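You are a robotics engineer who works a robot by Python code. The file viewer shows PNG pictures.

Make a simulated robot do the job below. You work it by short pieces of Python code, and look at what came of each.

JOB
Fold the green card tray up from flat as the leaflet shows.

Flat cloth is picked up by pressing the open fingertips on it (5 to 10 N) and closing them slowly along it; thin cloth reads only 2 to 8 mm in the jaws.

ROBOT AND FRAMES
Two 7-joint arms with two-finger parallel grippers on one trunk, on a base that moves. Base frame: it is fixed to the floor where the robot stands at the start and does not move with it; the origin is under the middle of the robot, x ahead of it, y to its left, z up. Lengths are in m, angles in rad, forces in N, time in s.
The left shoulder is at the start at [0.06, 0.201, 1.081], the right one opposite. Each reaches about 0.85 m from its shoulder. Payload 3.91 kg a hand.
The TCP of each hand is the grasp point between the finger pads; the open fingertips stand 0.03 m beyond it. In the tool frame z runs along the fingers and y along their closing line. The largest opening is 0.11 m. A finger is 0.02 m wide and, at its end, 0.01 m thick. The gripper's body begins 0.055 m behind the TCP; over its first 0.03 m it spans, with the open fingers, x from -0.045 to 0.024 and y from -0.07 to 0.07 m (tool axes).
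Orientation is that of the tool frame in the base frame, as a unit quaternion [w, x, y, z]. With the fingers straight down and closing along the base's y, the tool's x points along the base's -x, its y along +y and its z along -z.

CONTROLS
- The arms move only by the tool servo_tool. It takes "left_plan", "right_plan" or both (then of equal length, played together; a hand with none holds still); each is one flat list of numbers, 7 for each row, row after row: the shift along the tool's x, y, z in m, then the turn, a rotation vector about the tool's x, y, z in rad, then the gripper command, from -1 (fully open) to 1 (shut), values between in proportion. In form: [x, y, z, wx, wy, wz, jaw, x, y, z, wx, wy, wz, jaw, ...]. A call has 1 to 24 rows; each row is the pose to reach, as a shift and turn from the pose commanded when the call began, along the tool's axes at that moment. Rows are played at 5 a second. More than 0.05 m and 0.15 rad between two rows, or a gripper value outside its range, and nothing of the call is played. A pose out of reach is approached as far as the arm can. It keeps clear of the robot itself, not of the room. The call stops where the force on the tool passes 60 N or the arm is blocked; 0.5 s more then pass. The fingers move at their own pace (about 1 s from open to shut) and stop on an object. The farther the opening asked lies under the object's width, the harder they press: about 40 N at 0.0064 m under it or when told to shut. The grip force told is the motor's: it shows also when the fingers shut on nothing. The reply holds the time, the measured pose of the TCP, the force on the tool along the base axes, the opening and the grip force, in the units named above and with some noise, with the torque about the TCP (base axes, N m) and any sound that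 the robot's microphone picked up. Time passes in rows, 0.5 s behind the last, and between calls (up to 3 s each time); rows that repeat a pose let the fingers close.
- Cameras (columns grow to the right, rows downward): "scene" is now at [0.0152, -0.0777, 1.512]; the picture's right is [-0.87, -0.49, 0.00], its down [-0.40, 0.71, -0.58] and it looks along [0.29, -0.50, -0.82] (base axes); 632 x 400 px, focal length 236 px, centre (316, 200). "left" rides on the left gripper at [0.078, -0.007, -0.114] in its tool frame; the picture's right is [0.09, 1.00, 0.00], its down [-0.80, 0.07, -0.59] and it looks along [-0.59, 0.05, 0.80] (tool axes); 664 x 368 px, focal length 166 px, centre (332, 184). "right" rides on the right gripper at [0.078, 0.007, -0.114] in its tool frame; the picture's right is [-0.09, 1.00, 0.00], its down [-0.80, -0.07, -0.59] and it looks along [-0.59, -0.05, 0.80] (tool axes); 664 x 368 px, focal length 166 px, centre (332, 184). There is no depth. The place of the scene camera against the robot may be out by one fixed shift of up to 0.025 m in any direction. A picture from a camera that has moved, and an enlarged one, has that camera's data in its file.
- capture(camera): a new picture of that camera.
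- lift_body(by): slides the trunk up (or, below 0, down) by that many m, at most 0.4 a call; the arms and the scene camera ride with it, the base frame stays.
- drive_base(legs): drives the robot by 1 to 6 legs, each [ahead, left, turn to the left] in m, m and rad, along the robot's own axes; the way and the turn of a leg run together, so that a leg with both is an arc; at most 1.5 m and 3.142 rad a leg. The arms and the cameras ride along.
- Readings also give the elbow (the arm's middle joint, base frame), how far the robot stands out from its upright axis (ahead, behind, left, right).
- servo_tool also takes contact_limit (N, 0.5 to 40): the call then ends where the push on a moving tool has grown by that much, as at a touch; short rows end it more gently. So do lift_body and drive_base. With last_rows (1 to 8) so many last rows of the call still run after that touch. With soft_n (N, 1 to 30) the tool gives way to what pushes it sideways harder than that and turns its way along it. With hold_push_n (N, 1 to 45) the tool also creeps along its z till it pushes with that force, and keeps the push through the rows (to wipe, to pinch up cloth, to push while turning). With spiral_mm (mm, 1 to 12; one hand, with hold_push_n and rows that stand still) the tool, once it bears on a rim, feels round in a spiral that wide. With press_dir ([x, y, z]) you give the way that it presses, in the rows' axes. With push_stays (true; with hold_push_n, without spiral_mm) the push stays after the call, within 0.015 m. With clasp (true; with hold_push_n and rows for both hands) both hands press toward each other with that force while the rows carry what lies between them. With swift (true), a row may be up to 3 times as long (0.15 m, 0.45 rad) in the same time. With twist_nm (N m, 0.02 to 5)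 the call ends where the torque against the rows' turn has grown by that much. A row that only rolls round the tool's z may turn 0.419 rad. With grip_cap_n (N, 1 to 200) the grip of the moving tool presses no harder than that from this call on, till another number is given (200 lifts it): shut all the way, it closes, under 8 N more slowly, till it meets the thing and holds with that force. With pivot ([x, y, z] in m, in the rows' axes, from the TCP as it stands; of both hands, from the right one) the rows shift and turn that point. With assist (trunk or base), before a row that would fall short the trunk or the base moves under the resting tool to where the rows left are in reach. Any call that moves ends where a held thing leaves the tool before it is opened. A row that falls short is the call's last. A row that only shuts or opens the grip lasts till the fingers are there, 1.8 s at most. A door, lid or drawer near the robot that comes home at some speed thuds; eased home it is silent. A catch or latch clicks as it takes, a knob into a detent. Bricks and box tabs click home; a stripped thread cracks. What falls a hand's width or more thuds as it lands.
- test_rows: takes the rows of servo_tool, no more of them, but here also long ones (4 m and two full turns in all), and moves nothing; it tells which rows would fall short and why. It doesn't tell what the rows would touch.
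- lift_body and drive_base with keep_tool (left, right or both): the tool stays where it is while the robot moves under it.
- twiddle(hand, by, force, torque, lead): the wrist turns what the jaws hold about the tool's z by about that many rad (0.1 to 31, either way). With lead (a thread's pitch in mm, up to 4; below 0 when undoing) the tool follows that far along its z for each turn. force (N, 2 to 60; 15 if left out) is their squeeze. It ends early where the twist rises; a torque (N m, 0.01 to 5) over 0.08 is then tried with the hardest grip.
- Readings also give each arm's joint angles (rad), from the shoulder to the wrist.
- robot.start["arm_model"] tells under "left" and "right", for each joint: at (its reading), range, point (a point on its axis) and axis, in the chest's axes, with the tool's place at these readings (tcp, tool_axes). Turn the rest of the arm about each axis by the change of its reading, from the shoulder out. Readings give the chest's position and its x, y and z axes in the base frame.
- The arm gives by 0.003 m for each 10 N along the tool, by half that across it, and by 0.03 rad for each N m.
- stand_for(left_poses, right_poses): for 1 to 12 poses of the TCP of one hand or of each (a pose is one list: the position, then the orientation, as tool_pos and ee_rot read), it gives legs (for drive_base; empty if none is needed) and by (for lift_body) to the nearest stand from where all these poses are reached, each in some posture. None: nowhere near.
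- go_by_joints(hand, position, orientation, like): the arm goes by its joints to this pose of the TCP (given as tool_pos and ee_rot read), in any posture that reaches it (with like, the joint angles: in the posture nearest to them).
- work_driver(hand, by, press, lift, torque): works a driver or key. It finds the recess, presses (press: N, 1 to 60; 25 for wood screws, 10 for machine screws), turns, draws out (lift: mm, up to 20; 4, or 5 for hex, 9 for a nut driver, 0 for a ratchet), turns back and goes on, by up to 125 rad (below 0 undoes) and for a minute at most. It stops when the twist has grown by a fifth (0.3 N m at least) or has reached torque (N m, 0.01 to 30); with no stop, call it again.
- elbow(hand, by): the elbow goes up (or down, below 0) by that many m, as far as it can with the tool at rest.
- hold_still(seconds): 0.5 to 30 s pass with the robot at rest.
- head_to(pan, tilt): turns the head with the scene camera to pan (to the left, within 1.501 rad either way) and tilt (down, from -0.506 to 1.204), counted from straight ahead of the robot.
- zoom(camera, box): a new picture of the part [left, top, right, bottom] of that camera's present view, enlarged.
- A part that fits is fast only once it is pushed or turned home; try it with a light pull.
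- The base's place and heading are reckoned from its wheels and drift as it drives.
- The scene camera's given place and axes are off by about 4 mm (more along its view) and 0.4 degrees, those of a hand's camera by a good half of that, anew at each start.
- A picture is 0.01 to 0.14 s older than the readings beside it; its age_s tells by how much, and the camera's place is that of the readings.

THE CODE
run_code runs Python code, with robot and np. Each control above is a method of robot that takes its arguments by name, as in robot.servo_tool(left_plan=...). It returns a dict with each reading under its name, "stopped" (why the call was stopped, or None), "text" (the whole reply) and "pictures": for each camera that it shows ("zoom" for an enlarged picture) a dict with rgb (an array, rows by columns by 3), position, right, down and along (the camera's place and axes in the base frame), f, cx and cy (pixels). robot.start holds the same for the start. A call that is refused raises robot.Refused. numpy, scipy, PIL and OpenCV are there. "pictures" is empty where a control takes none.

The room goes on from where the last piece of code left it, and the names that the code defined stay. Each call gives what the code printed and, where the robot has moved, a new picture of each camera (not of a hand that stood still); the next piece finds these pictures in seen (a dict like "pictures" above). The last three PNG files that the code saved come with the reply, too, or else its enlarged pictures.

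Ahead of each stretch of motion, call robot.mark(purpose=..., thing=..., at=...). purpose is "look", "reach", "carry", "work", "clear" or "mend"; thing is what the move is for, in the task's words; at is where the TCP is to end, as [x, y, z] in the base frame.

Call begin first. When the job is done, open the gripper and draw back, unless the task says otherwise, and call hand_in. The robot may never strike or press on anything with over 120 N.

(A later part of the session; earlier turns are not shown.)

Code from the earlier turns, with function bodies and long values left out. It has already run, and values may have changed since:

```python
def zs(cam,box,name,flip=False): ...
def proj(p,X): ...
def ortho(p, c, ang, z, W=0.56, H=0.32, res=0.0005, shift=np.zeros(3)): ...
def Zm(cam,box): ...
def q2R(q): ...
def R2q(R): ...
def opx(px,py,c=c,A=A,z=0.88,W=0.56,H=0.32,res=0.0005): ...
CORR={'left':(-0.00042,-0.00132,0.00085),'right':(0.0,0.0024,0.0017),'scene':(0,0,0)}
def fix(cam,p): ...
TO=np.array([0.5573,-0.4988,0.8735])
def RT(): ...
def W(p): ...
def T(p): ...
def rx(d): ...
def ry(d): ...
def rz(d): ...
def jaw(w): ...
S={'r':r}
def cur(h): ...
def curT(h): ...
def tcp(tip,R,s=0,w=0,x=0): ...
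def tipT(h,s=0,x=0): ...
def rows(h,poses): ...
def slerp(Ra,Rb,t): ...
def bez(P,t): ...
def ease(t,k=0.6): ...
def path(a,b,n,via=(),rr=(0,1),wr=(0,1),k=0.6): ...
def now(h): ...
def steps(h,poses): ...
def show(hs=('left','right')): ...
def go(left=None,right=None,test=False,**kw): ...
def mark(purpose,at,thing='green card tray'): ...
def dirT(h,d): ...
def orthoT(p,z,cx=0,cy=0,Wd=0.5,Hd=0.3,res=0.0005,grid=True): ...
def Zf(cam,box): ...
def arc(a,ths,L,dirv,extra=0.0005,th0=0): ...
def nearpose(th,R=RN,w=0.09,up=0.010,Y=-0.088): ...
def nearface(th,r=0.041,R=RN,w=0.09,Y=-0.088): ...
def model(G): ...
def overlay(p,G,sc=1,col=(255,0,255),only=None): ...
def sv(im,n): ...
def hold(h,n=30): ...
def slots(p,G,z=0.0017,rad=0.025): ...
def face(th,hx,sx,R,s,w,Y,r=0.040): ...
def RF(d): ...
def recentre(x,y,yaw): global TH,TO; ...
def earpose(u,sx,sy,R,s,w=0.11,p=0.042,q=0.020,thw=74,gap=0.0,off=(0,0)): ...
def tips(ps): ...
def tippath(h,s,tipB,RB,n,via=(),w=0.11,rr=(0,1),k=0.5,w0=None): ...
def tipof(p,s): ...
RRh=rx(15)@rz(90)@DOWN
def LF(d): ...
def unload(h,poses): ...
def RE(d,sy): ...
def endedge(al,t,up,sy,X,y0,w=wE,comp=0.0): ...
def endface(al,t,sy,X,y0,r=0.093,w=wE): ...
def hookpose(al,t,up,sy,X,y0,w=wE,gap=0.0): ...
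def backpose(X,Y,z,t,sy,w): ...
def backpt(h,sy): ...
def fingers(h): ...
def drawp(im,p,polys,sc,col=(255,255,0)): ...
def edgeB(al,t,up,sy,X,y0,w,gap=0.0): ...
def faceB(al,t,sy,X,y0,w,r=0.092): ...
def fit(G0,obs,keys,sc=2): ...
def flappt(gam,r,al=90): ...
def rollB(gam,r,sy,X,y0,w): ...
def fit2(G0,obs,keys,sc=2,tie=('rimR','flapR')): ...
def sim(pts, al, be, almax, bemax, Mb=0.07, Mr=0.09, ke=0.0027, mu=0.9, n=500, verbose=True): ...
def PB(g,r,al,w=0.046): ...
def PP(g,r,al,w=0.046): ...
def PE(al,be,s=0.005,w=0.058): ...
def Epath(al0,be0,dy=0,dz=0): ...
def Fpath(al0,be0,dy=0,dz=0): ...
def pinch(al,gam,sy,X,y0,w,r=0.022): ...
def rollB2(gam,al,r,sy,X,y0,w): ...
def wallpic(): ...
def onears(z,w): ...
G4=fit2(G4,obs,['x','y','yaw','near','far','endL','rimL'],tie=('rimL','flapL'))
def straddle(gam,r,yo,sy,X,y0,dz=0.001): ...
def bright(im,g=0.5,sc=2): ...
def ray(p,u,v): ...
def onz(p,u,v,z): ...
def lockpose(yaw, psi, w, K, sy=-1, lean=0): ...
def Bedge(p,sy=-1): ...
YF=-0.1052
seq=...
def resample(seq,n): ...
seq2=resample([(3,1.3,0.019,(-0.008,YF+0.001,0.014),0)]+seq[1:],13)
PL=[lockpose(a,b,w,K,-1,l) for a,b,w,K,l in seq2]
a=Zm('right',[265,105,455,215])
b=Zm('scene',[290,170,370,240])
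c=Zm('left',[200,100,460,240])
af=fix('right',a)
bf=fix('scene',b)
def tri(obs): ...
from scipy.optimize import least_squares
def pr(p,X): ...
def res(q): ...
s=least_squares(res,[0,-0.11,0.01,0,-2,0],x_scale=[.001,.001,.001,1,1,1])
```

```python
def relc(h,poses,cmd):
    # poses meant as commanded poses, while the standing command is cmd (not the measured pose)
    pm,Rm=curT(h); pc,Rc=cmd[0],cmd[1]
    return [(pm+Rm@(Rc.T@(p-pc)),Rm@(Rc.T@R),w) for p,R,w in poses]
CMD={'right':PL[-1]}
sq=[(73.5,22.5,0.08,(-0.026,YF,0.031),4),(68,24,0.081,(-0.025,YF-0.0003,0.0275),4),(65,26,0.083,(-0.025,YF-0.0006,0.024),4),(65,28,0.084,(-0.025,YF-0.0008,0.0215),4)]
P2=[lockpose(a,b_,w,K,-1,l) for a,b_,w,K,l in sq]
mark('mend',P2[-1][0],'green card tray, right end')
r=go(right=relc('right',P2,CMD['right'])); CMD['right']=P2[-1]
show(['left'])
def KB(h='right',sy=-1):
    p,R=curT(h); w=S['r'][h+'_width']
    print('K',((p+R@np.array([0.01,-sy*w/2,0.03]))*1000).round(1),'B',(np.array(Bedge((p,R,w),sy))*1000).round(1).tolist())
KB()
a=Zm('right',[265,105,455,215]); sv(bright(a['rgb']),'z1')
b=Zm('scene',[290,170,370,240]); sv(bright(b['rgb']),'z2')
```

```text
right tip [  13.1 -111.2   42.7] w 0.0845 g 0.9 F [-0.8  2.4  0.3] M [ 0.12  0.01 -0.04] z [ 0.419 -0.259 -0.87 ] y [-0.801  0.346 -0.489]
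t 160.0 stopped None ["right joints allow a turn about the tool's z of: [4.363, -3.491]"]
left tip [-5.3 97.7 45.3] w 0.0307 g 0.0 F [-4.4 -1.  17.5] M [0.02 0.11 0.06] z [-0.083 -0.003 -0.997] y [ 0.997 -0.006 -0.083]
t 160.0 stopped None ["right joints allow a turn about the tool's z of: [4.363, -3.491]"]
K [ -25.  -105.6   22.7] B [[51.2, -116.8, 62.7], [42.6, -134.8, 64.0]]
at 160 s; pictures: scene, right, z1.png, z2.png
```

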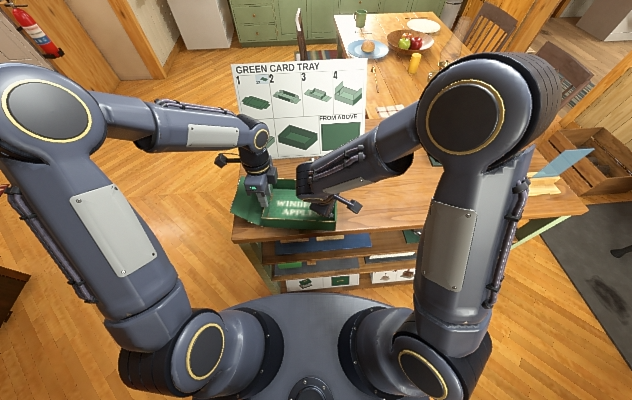

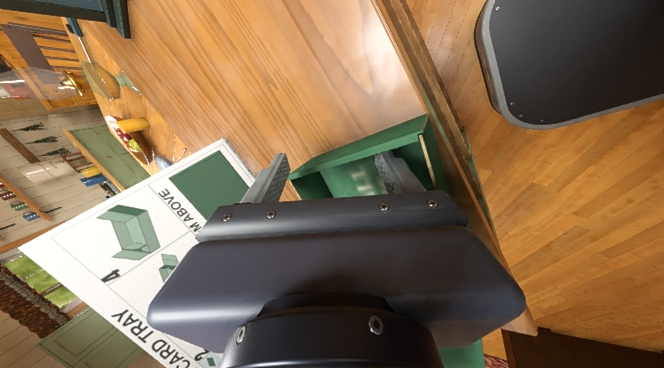

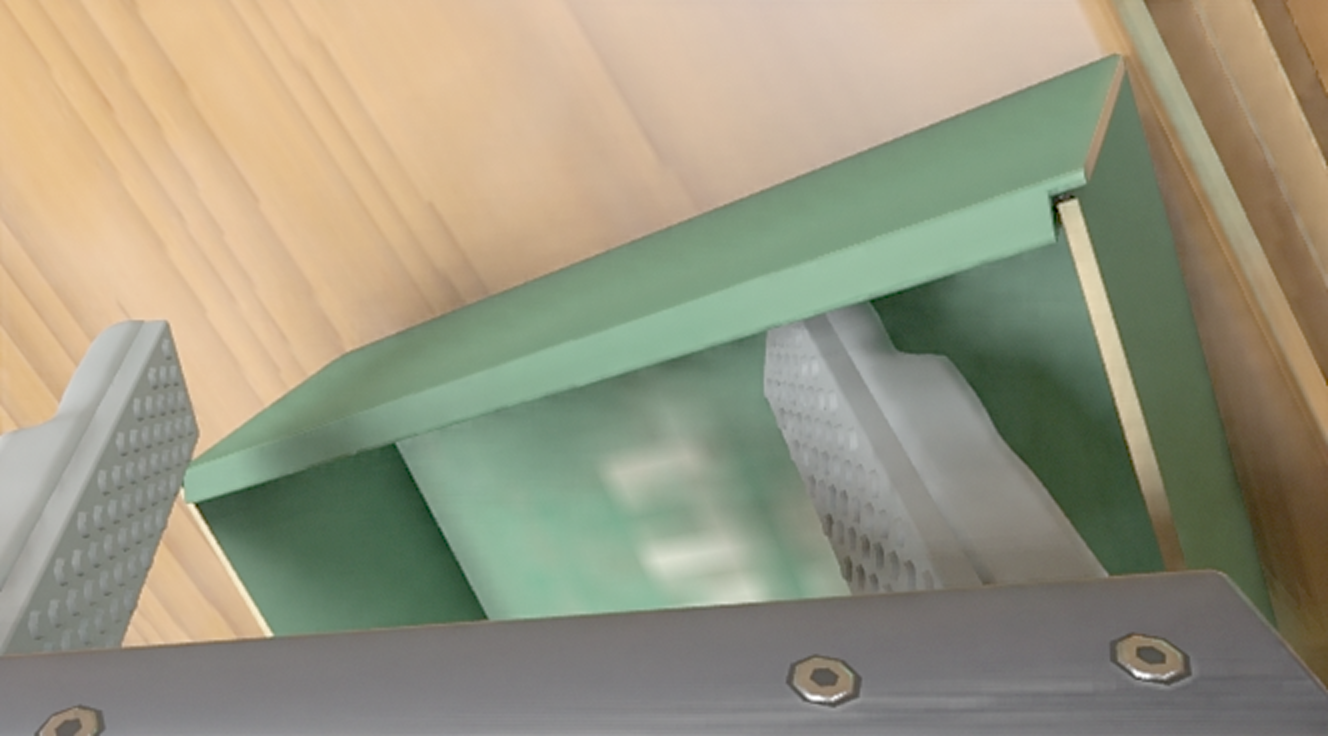

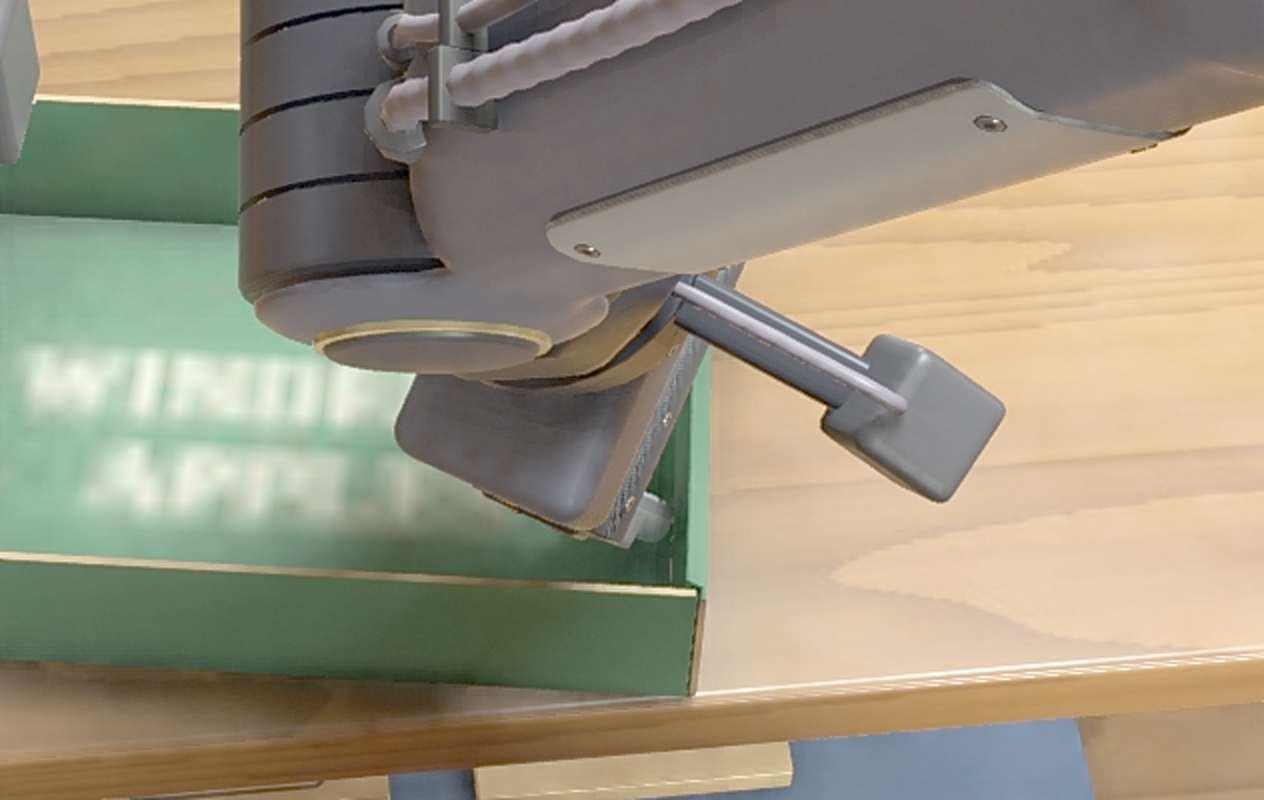

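```python
def fitend(p,obs,sy=-1,x0=None,fixs=None):
    def pts(q):
        x,y,yaw,al,th=q; Rr=rz(yaw); o=np.array([x,y,0]); A_=np.radians(al); t=np.radians(th)
        P=lambda X,u,z:o+Rr@np.array([X,sy*u,z])
        H1=np.array([0.0525*np.cos(A_),0.00085+0.0525*np.sin(A_)]); H2=H1+0.005*np.array([-np.cos(t),np.sin(t)])
        return {'nb':P(-0.0705,0.0007,0.0005),'fb':P(0.0705,0.0007,0.0005),'nt':P(-0.0705,H1[0]+0.0008,H1[1]+0.0002),'ft':P(0.0705,H1[0]+0.0008,H1[1]+0.0002),
                'n2':P(-0.067,H2[0]-0.0008,H2[1]+0.0003),'f2':P(0.067,H2[0]-0.0008,H2[1]+0.0003)}
    def res(q):
        P=pts(q); return np.concatenate([pr(p,P[k])-np.array(v)/2 for k,v in obs.items()]+[[(q[4]-25)*0.1]])
    s=least_squares(res,x0 or [0,-0.11,0,90,25],x_scale=[.001,.001,1,1,1]); print(s.x.round(4),res(s.x).round(1)); return s.x
obs={'nb':(1118,55),'nt':(1080,170),'fb':(343,355),'ft':(183,470),'n2':(1055,243),'f2':(190,503)}
fitend(a,obs); fitend(fix('right',a),obs); print(CORR)
# check the camera against the fingers' own corners
p,R=curT('right'); w=S['r']['right_width']
for q in (a,fix('right',a)):
    print([ (pr(q,p+R@np.array([x,s*w/2,0.03]))*2).round(0) for s,x in ((-1,0.01),(-1,-0.01),(1,-0.01))],'seen (165,321),(198,440),(765,390)')
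```

```text
[ 3.10000e-03 -1.13400e-01  6.81200e-01  9.03400e+01  4.59632e+01] [ 3.1 -1.1 -1.1 -0.   6.7 -3.  -0.6 -0.3 -4.   1.6  2.2 -0.8  2.1]
[ 4.50000e-03 -1.10900e-01  6.81200e-01  9.03399e+01  4.59605e+01] [ 3.1 -1.1 -1.1 -0.   6.7 -3.  -0.6 -0.3 -4.   1.6  2.2 -0.8  2.1]
{'left': (-0.00042, -0.00132, 0.00085), 'right': (0.0, 0.0024, 0.0017), 'scene': (0, 0, 0)}
[array([183., 331.]), array([215., 449.]), array([773., 406.])] seen (165,321),(198,440),(765,390)
[array([179., 311.]), array([212., 432.]), array([776., 389.])] seen (165,321),(198,440),(765,390)
at 160 s; pictures: none, as the robot has not moved
```

```python
YK=-0.1064
sq=[(72,28,0.084,(-0.025,YK+0.0003,0.0215),4),(78,27.5,0.084,(-0.025,YK,0.0215),4),(79,25.5,0.084,(-0.025,YK,0.0205),4)]
P3=[lockpose(a_,b_,w,K,-1,l) for a_,b_,w,K,l in sq]
sq=[(79,24,0.084,(-0.025,YK,z),4) for z in (0.0195,0.017,0.0145,0.012,0.0095,0.007)]
P3+=[lockpose(a_,b_,w,K,-1,l) for a_,b_,w,K,l in sq]
for p in P3: print((np.array(Bedge(p))*1000).round(1).tolist())
mark('work',P3[4][0],'green card tray, right end tabs')
r=go(right=relc('right',P3,CMD['right']),contact_limit=22)
show(['left']); KB(); print(r['text'][:300])
a=Zm('right',[265,105,455,215]); sv(bright(a['rgb']),'z1')
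b=Zm('scene',[305,185,355,240]); sv(bright(b['rgb']),'z2')
```

```text
[[51.7, -107.2, 61.1], [45.5, -126.2, 62.4]]
[[52.0, -99.6, 59.9], [47.9, -119.1, 61.3]]
[[53.2, -98.7, 56.2], [49.4, -118.3, 57.6]]
[[54.1, -99.0, 53.2], [50.3, -118.6, 54.6]]
[[54.1, -99.0, 50.7], [50.3, -118.6, 52.1]]
[[54.1, -99.0, 48.2], [50.3, -118.6, 49.6]]
[[54.1, -99.0, 45.7], [50.3, -118.6, 47.1]]
[[54.1, -99.0, 43.2], [50.3, -118.6, 44.6]]
[[54.1, -99.0, 40.7], [50.3, -118.6, 42.1]]
right tip [  17.1 -100.4   35.2] w 0.0846 g 1.4 F [0.1 0.3 2.8] M [-0.06 -0.15  0.  ] z [ 0.429 -0.148 -0.891] y [-0.881  0.15  -0.449]
t 162.5 stopped stopped in row 9 (right hand): the force on the tool changed by as much as was asked; the commanded pose now lies on the row's line, as far along as the tool got ["right joints allow a turn about the tool's z of: [4.712, -3.316]", 'heard: click, click', "stopped in row 9 (right hand): the force on the tool changed by as much as was asked; the commanded pose now lies on the row's line, as far along as the tool got"]
left tip [-4.4 99.3 45.3] w 0.0322 g 0.1 F [ 1.4 -0.1  3.6] M [0.   0.   0.02] z [-0.084 -0.005 -0.996] y [ 0.996 -0.003 -0.084]
t 162.5 stopped stopped in row 9 (right hand): the force on the tool changed by as much as was asked; the commanded pose now lies on the row's line, as far along as the tool got ["right joints allow a turn about the tool's z of: [4.712, -3.316]", 'heard: click, click', "stopped in row 9 (right hand): the force on the tool changed by as much as was asked; the commanded pose now lies on the row's line, as far along as the tool got"]
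K [ -22.2 -103.9   16.8] B [[56.3, -97.0, 53.5], [52.3, -116.6, 54.8]]
t: 162.5
left_tool_pos: [0.6026, -0.357, 0.9552]
left_ee_rot: [-0.036, 0.882, 0.469, -0.022]
left_contact_force: [1.1, -0.9, 3.6]
left_wrist_torque: [0.0, 0.0, 0.02]
left_width: 0.0322
left_finger_force: 0.1
left_joint angles: [-0.079, 0.609, 0.199, 1.782, -0.52, 1.005, -1.056]
left_elbow: [0.5118,
at 162 s; pictures: scene, right, z1.png, z2.png
```

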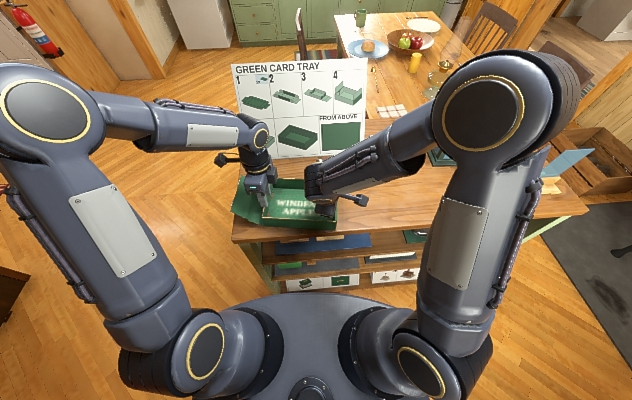

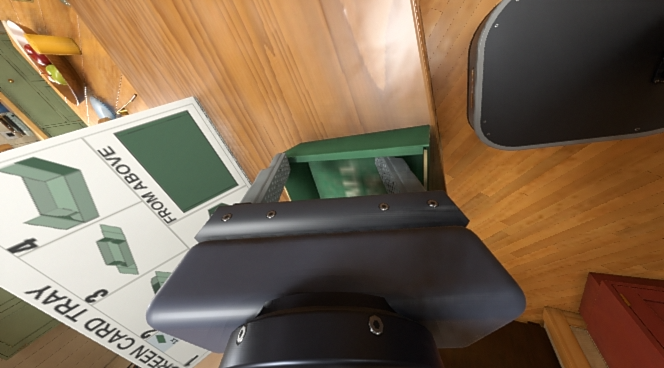

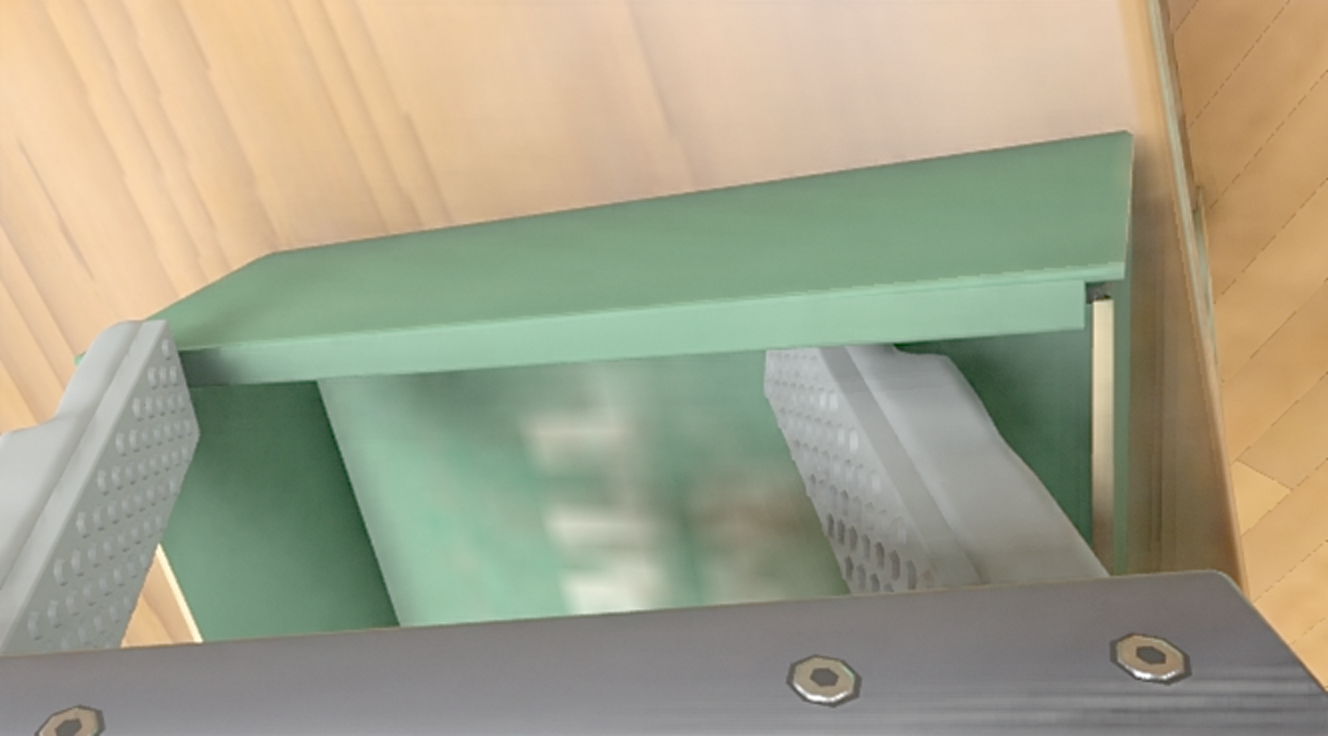

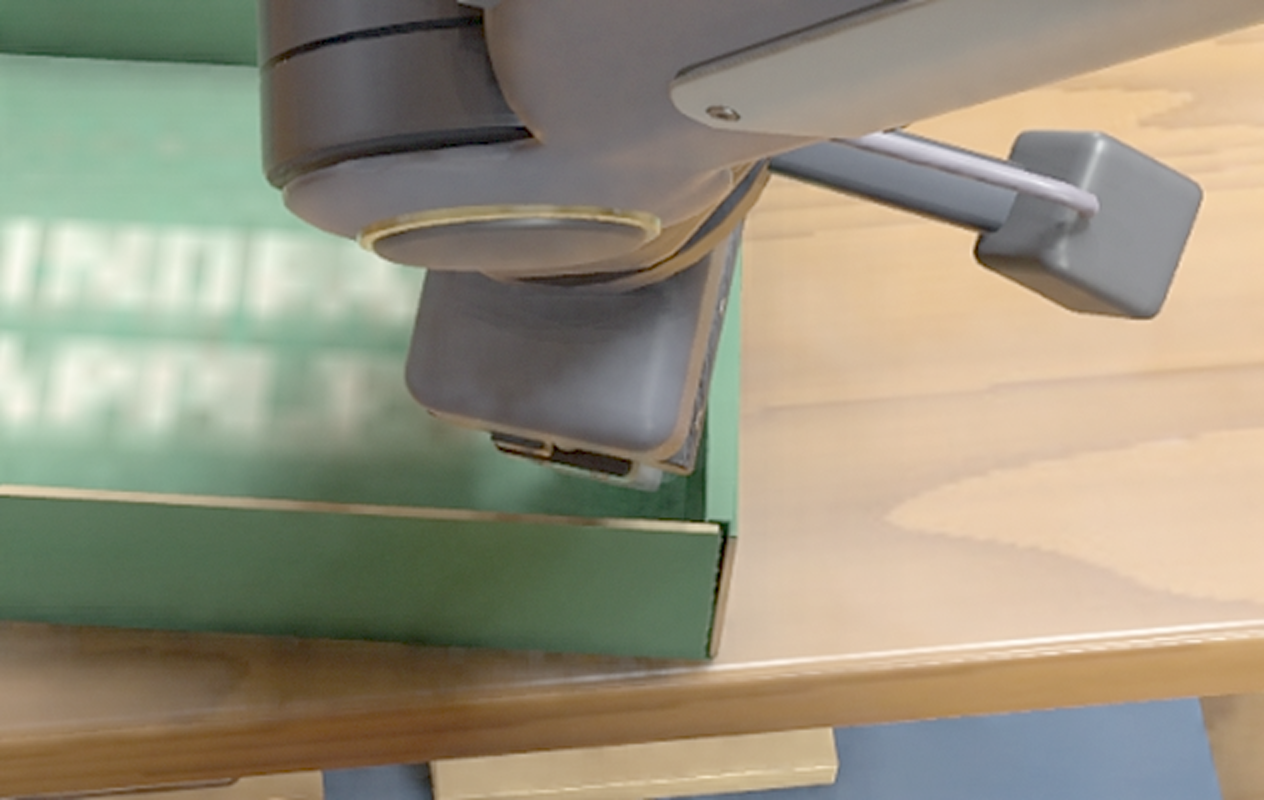

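```python
c=Zm('left',[215,20,485,200]); sv(bright(c['rgb']),'z1')
b=Zm('scene',[222,168,292,232]); sv(bright(b['rgb']),'z2')
```

```text
at 162 s; pictures: z1.png, z2.png
```

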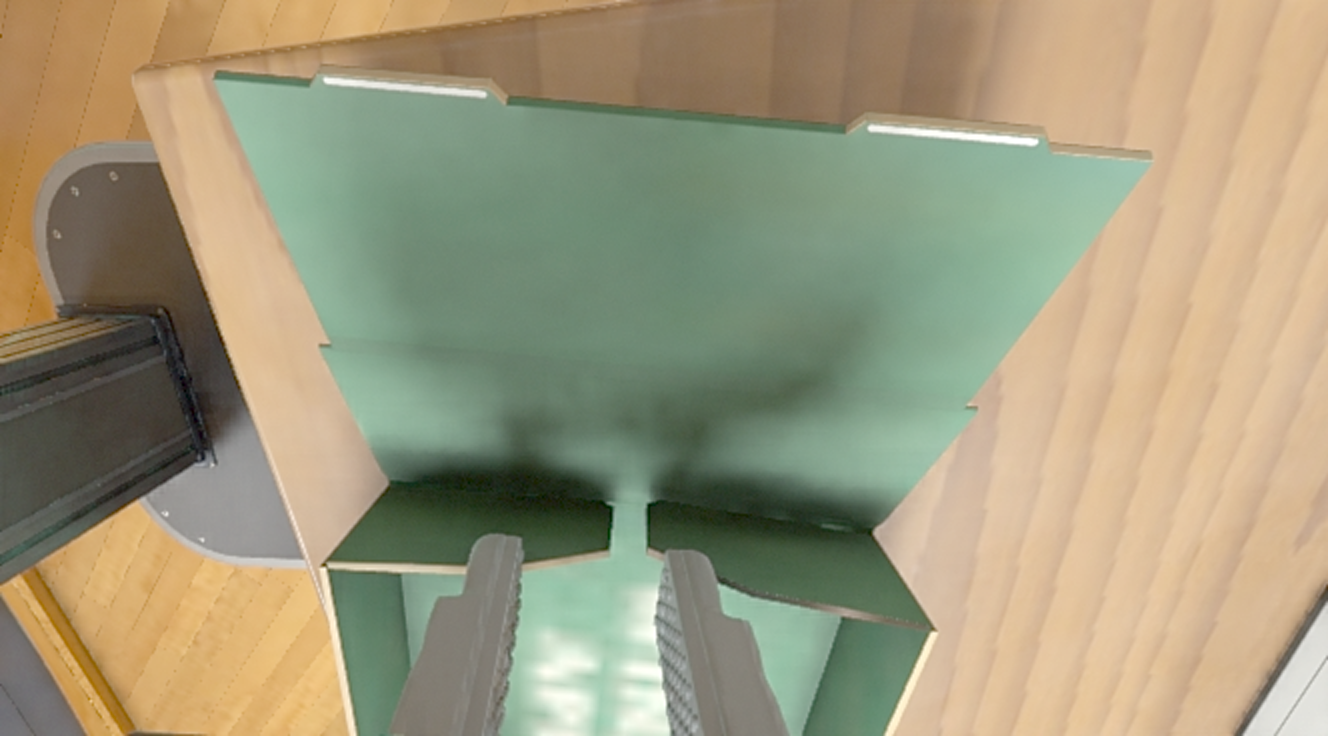

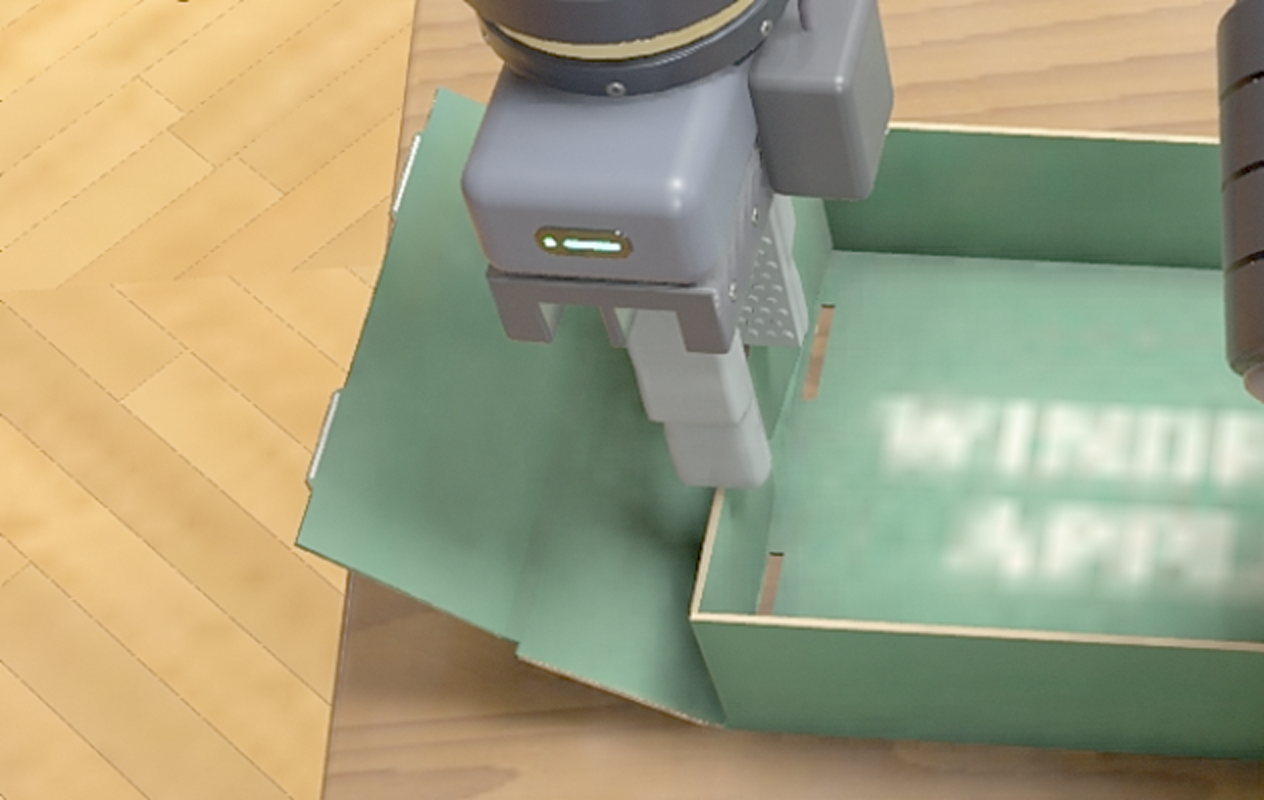

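```python
cf=fix('left',c); bf=fix('scene',b)
oL=[(cf,'flapL',2,(215,79)),(cf,'flapL',1,(1151,162)),(cf,'endL',2,(319,345)),(cf,'endL',1,(978,406)),(cf,'endL',3,(388,481)),(cf,'endL',0,(874,528)),(cf,'near',1,(329,568)),(cf,'far',1,(930,630))]
oS=[(bf,'flapL',1,(437,89)),(bf,'flapL',2,(296,544)),(bf,'endL',2,(517,656)),(bf,'endL',3,(724,722)),(bf,'near',1,(697,614))]
G5=fit2(G4,oL,['x','y','yaw','endL','rimL','near','far'],tie=('rimL','flapL'))
G6=fit2(G4,oL+oS,['x','y','yaw','endL','rimL','near','far'],tie=('rimL','flapL'))
for g in (G5,G6): print((model(g)['flapL']*1000).round(1).tolist(),(model(g)['endL'][[0,3]]*1000).round(1).tolist())
```

```text
{'x': 0.003, 'y': -0.004, 'yaw': 0.7299, 'endL': 34.8739, 'rimL': 3.1229, 'near': 92.5665, 'far': 89.4334} [-4. -0.  4. -1.  3. -1. -4.  1. -1.  2.  1.  4. -0.  1. -0.  2.]
{'x': 0.0025, 'y': -0.0043, 'yaw': 0.8385, 'endL': 33.7072, 'rimL': 3.5905, 'near': 91.1414, 'far': 88.5797} [ -7.  -3.  -5.  -7.   1.  -3.  -8.  -3.  -3.   3.  -2.   5.  -8.   2.
  -0.   3.   8.  -3.   8.  -9.   2. -11.   3.  -7.  -4. -10.]
[[68.1, 148.2, 34.8], [65.6, 185.1, 67.0], [-64.4, 183.4, 67.0], [-65.9, 146.5, 34.8]] [[72.2, 101.3, 1.7], [-68.8, 99.5, 1.7]]
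[[67.3, 148.7, 33.9], [64.7, 185.7, 66.0], [-65.3, 183.8, 66.0], [-66.7, 146.7, 33.9]] [[71.5, 101.1, 1.7], [-69.5, 99.0, 1.7]]
at 162 s; pictures: none, as the robot has not moved
```

```python
Y0=0.1001; XA=-0.022
RLK=lockpose(79,24,0.084,(0,0,0),1,4)[1]
def Asup(R,n,sy=1):
    # point of finger A's tip, relative to K, that lies farthest against n
    best=None
    for c_,rho in (((-0.001,-0.001,-0.001),0.001),((-0.019,-0.001,-0.001),0.001),((-0.003,-0.007,-0.003),0.003),((-0.017,-0.007,-0.003),0.003)):
        q=R@np.array([c_[0],sy*c_[1],c_[2]])-rho*n
        if best is None or q@n<best@n: best=q
    return best
def rollA(gam,al,r,y0=None,X=None,psi=24,w=0.084,yaw=79,lean=4):
    y0=Y0 if y0 is None else y0; X=XA if X is None else X
    R=lockpose(yaw,psi,w,(0,0,0),1,lean)[1]; g=np.radians(gam); n=np.array([0,np.sin(g),-np.cos(g)])
    q=Asup(R,n); y,z=flappt(gam,r,al)
    return lockpose(yaw,psi,w,(X,y0+y-q[1],z-q[2]),1,lean)
def edgeA(u,z,below=0.009):
    q=Asup(RLK,np.array([0,1.,0]))
    return lockpose(79,24,0.084,(XA,Y0+u-q[1]+0.0015,z-below-q[2]),1,4)
def corners(p):
    return np.array([p[0]+p[1]@np.array([x,s*(p[2]/2+t),0.03]) for s in (-1,1) for x in (-0.01,0.01) for t in (0,0.01)])
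pre=edgeA(0.086+0.006,0.067,0.008)
L0=now('left'); R0=now('right')
PLft=path(L0,pre,13,via=[L0[0]+np.array([0,0.01,0.05]),pre[0]+np.array([0,0.008,0.055])],rr=(0.1,0.85),wr=(0.15,0.8))
Rend=(tcp([0.003,-0.05,0.0075],RRh),RRh,0.05)
PRt=path(R0,Rend,13,via=[R0[0]+np.array([0,0.012,0.022]),Rend[0]+np.array([0,0.0,0.022])],rr=(0.2,0.9),wr=(0.3,0.9))
for pl,prr in zip(PLft,PRt):
    cl=corners(pl); cr=corners(prr)
    print('L A: Y %.0f..%.0f z %.0f X %.0f| B z %.0f'%(cl[:4,1].min()*1e3,cl[:4,1].max()*1e3,cl[:4,2].min()*1e3,cl[:4,0].min()*1e3,cl[4:,2].min()*1e3),'   R B: Ymin %.0f z %.0f Xmax %.0f| A Ymin %.0f z %.0f Xmin %.0f'%(cr[:4,1].min()*1e3,cr[:4,2].min()*1e3,cr[:4,0].max()*1e3,cr[4:,1].min()*1e3,cr[4:,2].min()*1e3,cr[4:,0].min()*1e3))
go(left=PLft,right=PRt,test=True)
```

```text
L A: Y 91..111 z 53 X -30| B z 49    R B: Ymin -116 z 56 Xmax 65| A Ymin -102 z 14 Xmin -31
L A: Y 95..115 z 61 X -29| B z 58    R B: Ymin -114 z 59 Xmax 65| A Ymin -100 z 16 Xmin -31
L A: Y 102..122 z 69 X -30| B z 69    R B: Ymin -110 z 60 Xmax 65| A Ymin -96 z 19 Xmin -31
L A: Y 112..133 z 78 X -31| B z 80    R B: Ymin -105 z 59 Xmax 64| A Ymin -91 z 22 Xmin -33
L A: Y 125..146 z 85 X -32| B z 91    R B: Ymin -98 z 55 Xmax 62| A Ymin -86 z 24 Xmin -34
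L A: Y 141..161 z 90 X -33| B z 101    R B: Ymin -90 z 49 Xmax 59| A Ymin -80 z 24 Xmin -34
L A: Y 156..177 z 92 X -33| B z 108    R B: Ymin -83 z 42 Xmax 56| A Ymin -75 z 23 Xmin -34
L A: Y 170..191 z 91 X -33| B z 113    R B: Ymin -76 z 34 Xmax 52| A Ymin -70 z 21 Xmin -34
L A: Y 181..202 z 86 X -33| B z 114    R B: Ymin -70 z 26 Xmax 48| A Ymin -66 z 17 Xmin -34
L A: Y 189..210 z 78 X -33| B z 112    R B: Ymin -65 z 19 Xmax 44| A Ymin -63 z 14 Xmin -33
L A: Y 193..214 z 69 X -31| B z 108    R B: Ymin -62 z 12 Xmax 40| A Ymin -61 z 11 Xmin -32
L A: Y 194..215 z 61 X -31| B z 100    R B: Ymin -60 z 8 Xmax 38| A Ymin -60 z 8 Xmin -32
L A: Y 194..215 z 55 X -31| B z 94    R B: Ymin -60 z 5 Xmax 38| A Ymin -60 z 5 Xmin -32
[(np.float64(0.0173), np.float64(0.065)), (np.float64(0.0065), np.float64(0.078))]
every row is in reach
at 162 s; pictures: scene
```

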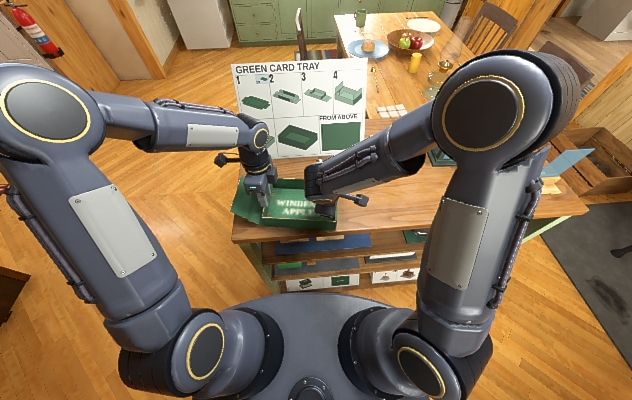

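```python
PLft=path(L0,pre,11,via=[L0[0]+np.array([0,0.01,0.05]),pre[0]+np.array([0,0.008,0.055])],rr=(0.1,0.85),wr=(0.15,0.8))
PRt=path(R0,Rend,11,via=[R0[0]+np.array([0,0.012,0.022]),Rend[0]+np.array([0,0.0,0.022])],rr=(0.2,0.9),wr=(0.3,0.9))
mark('reach',pre[0],'green card tray, left flap')
r=go(left=unload('left',PLft),right=unload('right',PRt))
mark('work',Rend[0]-np.array([0,0,0.003]),'green card tray, hold its floor down')
r=hold('right',25)
c=Zm('left',[215,20,485,220]); sv(bright(c['rgb']),'z1')
b=Zm('scene',[222,160,352,240]); sv(bright(b['rgb']),'z2')
a=Zm('right',[220,60,460,215]); sv(bright(a['rgb']),'z3')
```

```text
left tip [ 18.1 209.   79.7] w 0.0845 g 0.0 F [ 0.6 -0.1  0.2] M [ 0.03 -0.01  0.  ] z [ 0.4    0.137 -0.906] y [0.897 0.144 0.418]
right tip [  1.4 -50.4   7.9] w 0.0503 g 0.0 F [-0.4  0.4  0.3] M [ 0.    0.   -0.01] z [-0.004  0.261 -0.965] y [-1.     0.001  0.005]
t 165.1 stopped None ["left joints allow a turn about the tool's z of: [2.443, -5.585]", "right joints allow a turn about the tool's z of: [5.061, -2.793]"]
right tip [  2.7 -50.7   4. ] w 0.0497 g 0.1 F [-1.2 -2.6 27.4] M [-0.11  0.17  0.01] z [ 0.     0.261 -0.965] y [-1.     0.003  0.001]
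t 166.1 stopped None ["right joints allow a turn about the tool's z of: [5.061, -2.793]"]
at 166 s; pictures: scene, right, left, z1.png, z2.png, z3.png
```

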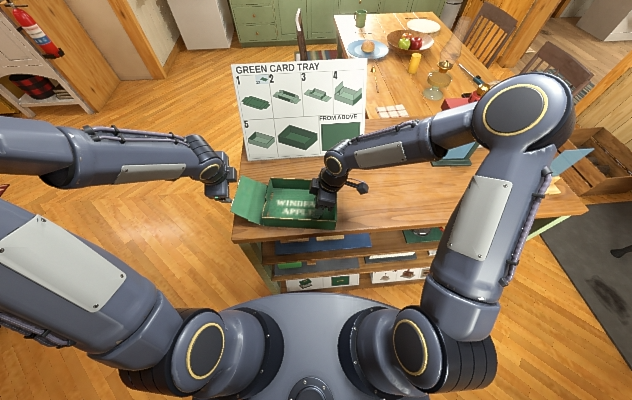

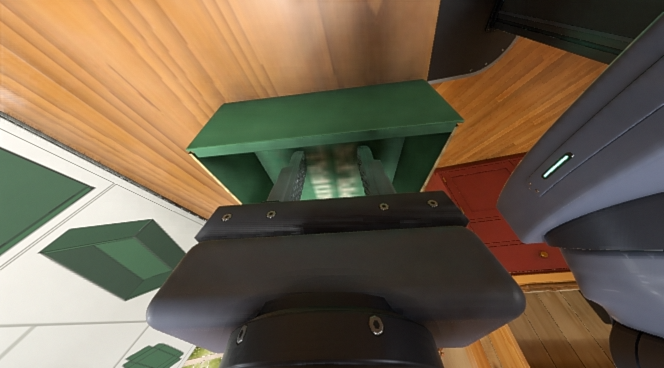

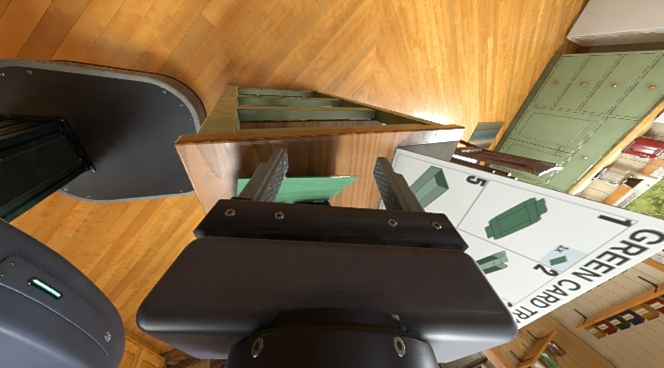

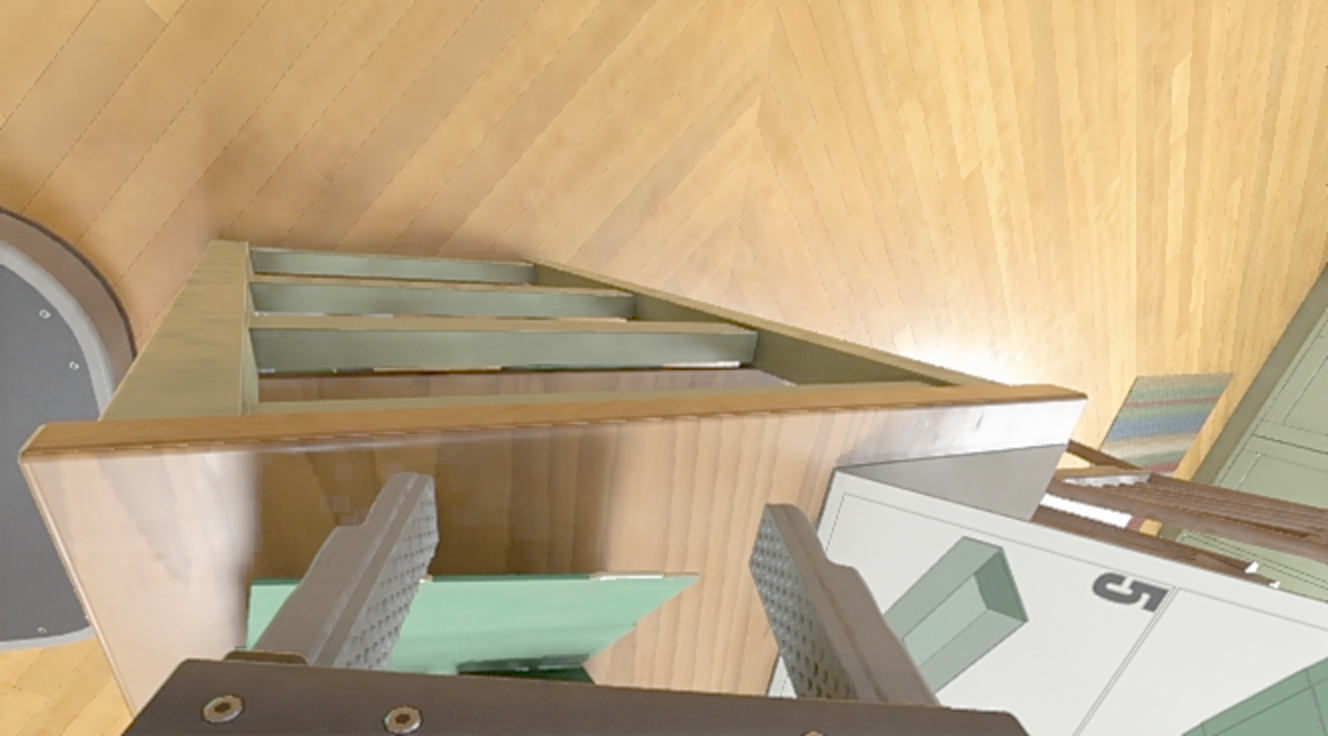

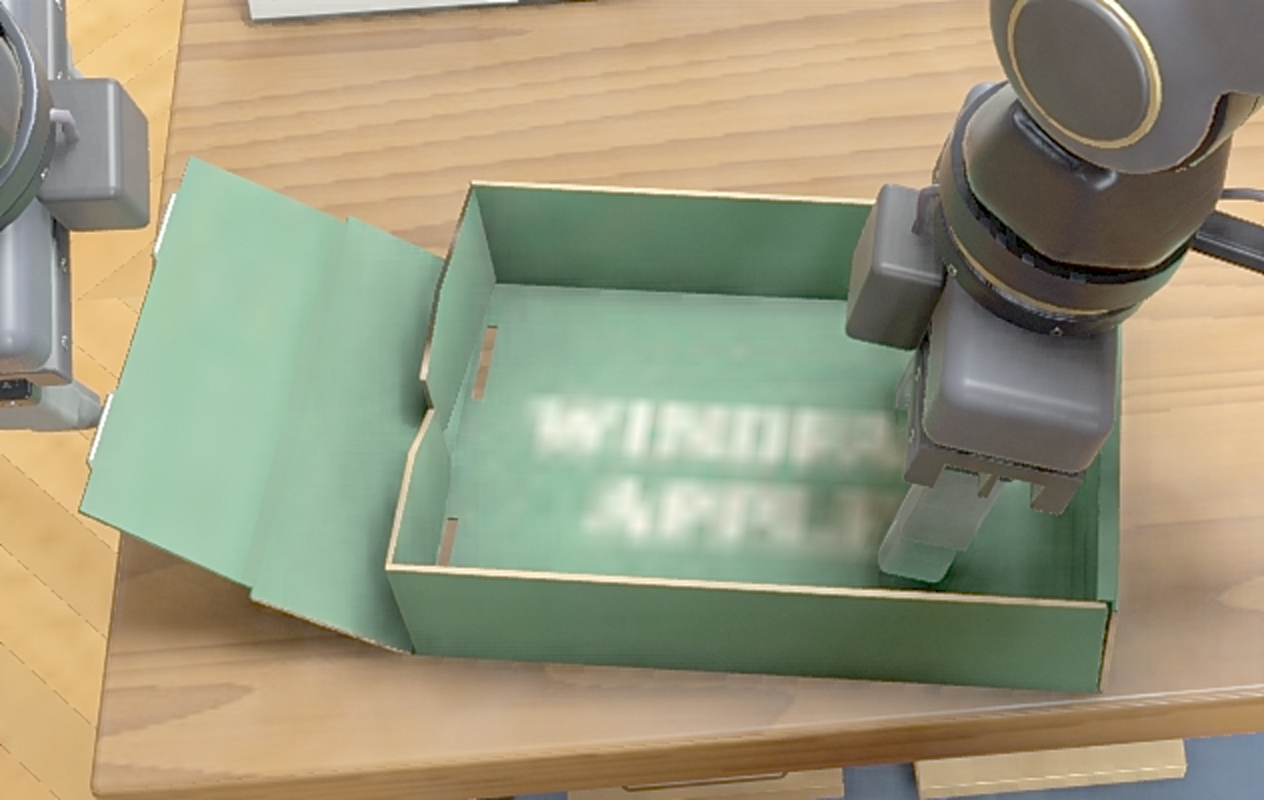

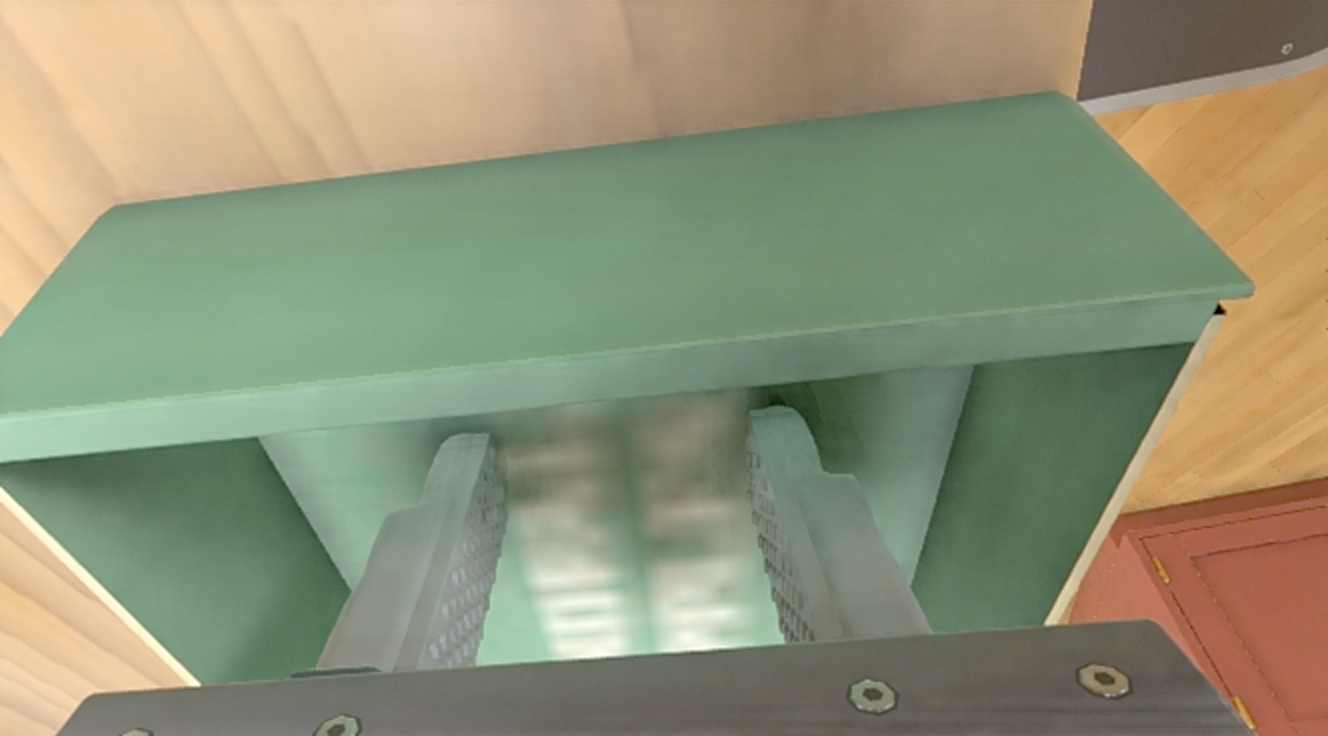

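```python
P4=[]
for al,gam in ((35,41),(41,50),(49,60),(58,70),(67,80),(76,90)):
    u,z=flappt(gam,0.0515,al); P4.append(edgeA(u,z,0.008))
for al,gam in ((83,101),(88,112),(90,124),(91,137),(91,150)):
    P4.append(rollA(gam,al,0.043))
for p in P4:
    cl=corners(p)[:4]; print((cl[:,1].min()*1e3).round(1),(cl[:,2].min()*1e3).round(1),end=' | ')
go(left=P4,test=True)
mark('work',P4[-1][0],'green card tray, left end wall and flap')
r=go(left=P4); show(['right']); KB('left',1)
c=Zm('left',[205,60,475,215]); sv(bright(c['rgb']),'z1')
b=Zm('scene',[232,165,302,235]); sv(bright(b['rgb']),'z2')
```

```text
188.0 55.0 | 178.5 65.6 | 165.5 76.5 | 150.1 85.8 | 133.4 92.4 | 115.8 96.1 | 98.9 96.7 | 85.6 95.4 | 74.8 91.8 | 65.4 85.9 | 58.4 78.3 | [(np.float64(0.018), np.float64(0.003))]
every row is in reach
left tip [17.7 76.  98.2] w 0.0844 g 0.0 F [0.9 1.6 0.3] M [ 0.07  0.02 -0.06] z [ 0.398  0.149 -0.905] y [0.897 0.144 0.418]
t 168.7 stopped None ["left joints allow a turn about the tool's z of: [2.793, -5.061]"]
right tip [  2.7 -50.8   4. ] w 0.0497 g 0.1 F [-1.1 -2.1 22.8] M [-0.11  0.08 -0.01] z [ 0.     0.261 -0.965] y [-1.     0.003  0.001]
t 168.7 stopped None ["left joints allow a turn about the tool's z of: [2.793, -5.061]"]
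K [-22.1  79.7  81.4] B [[57.5, 72.3, 115.1], [53.6, 91.9, 116.7]]
at 169 s; pictures: scene, left, z1.png, z2.png
```

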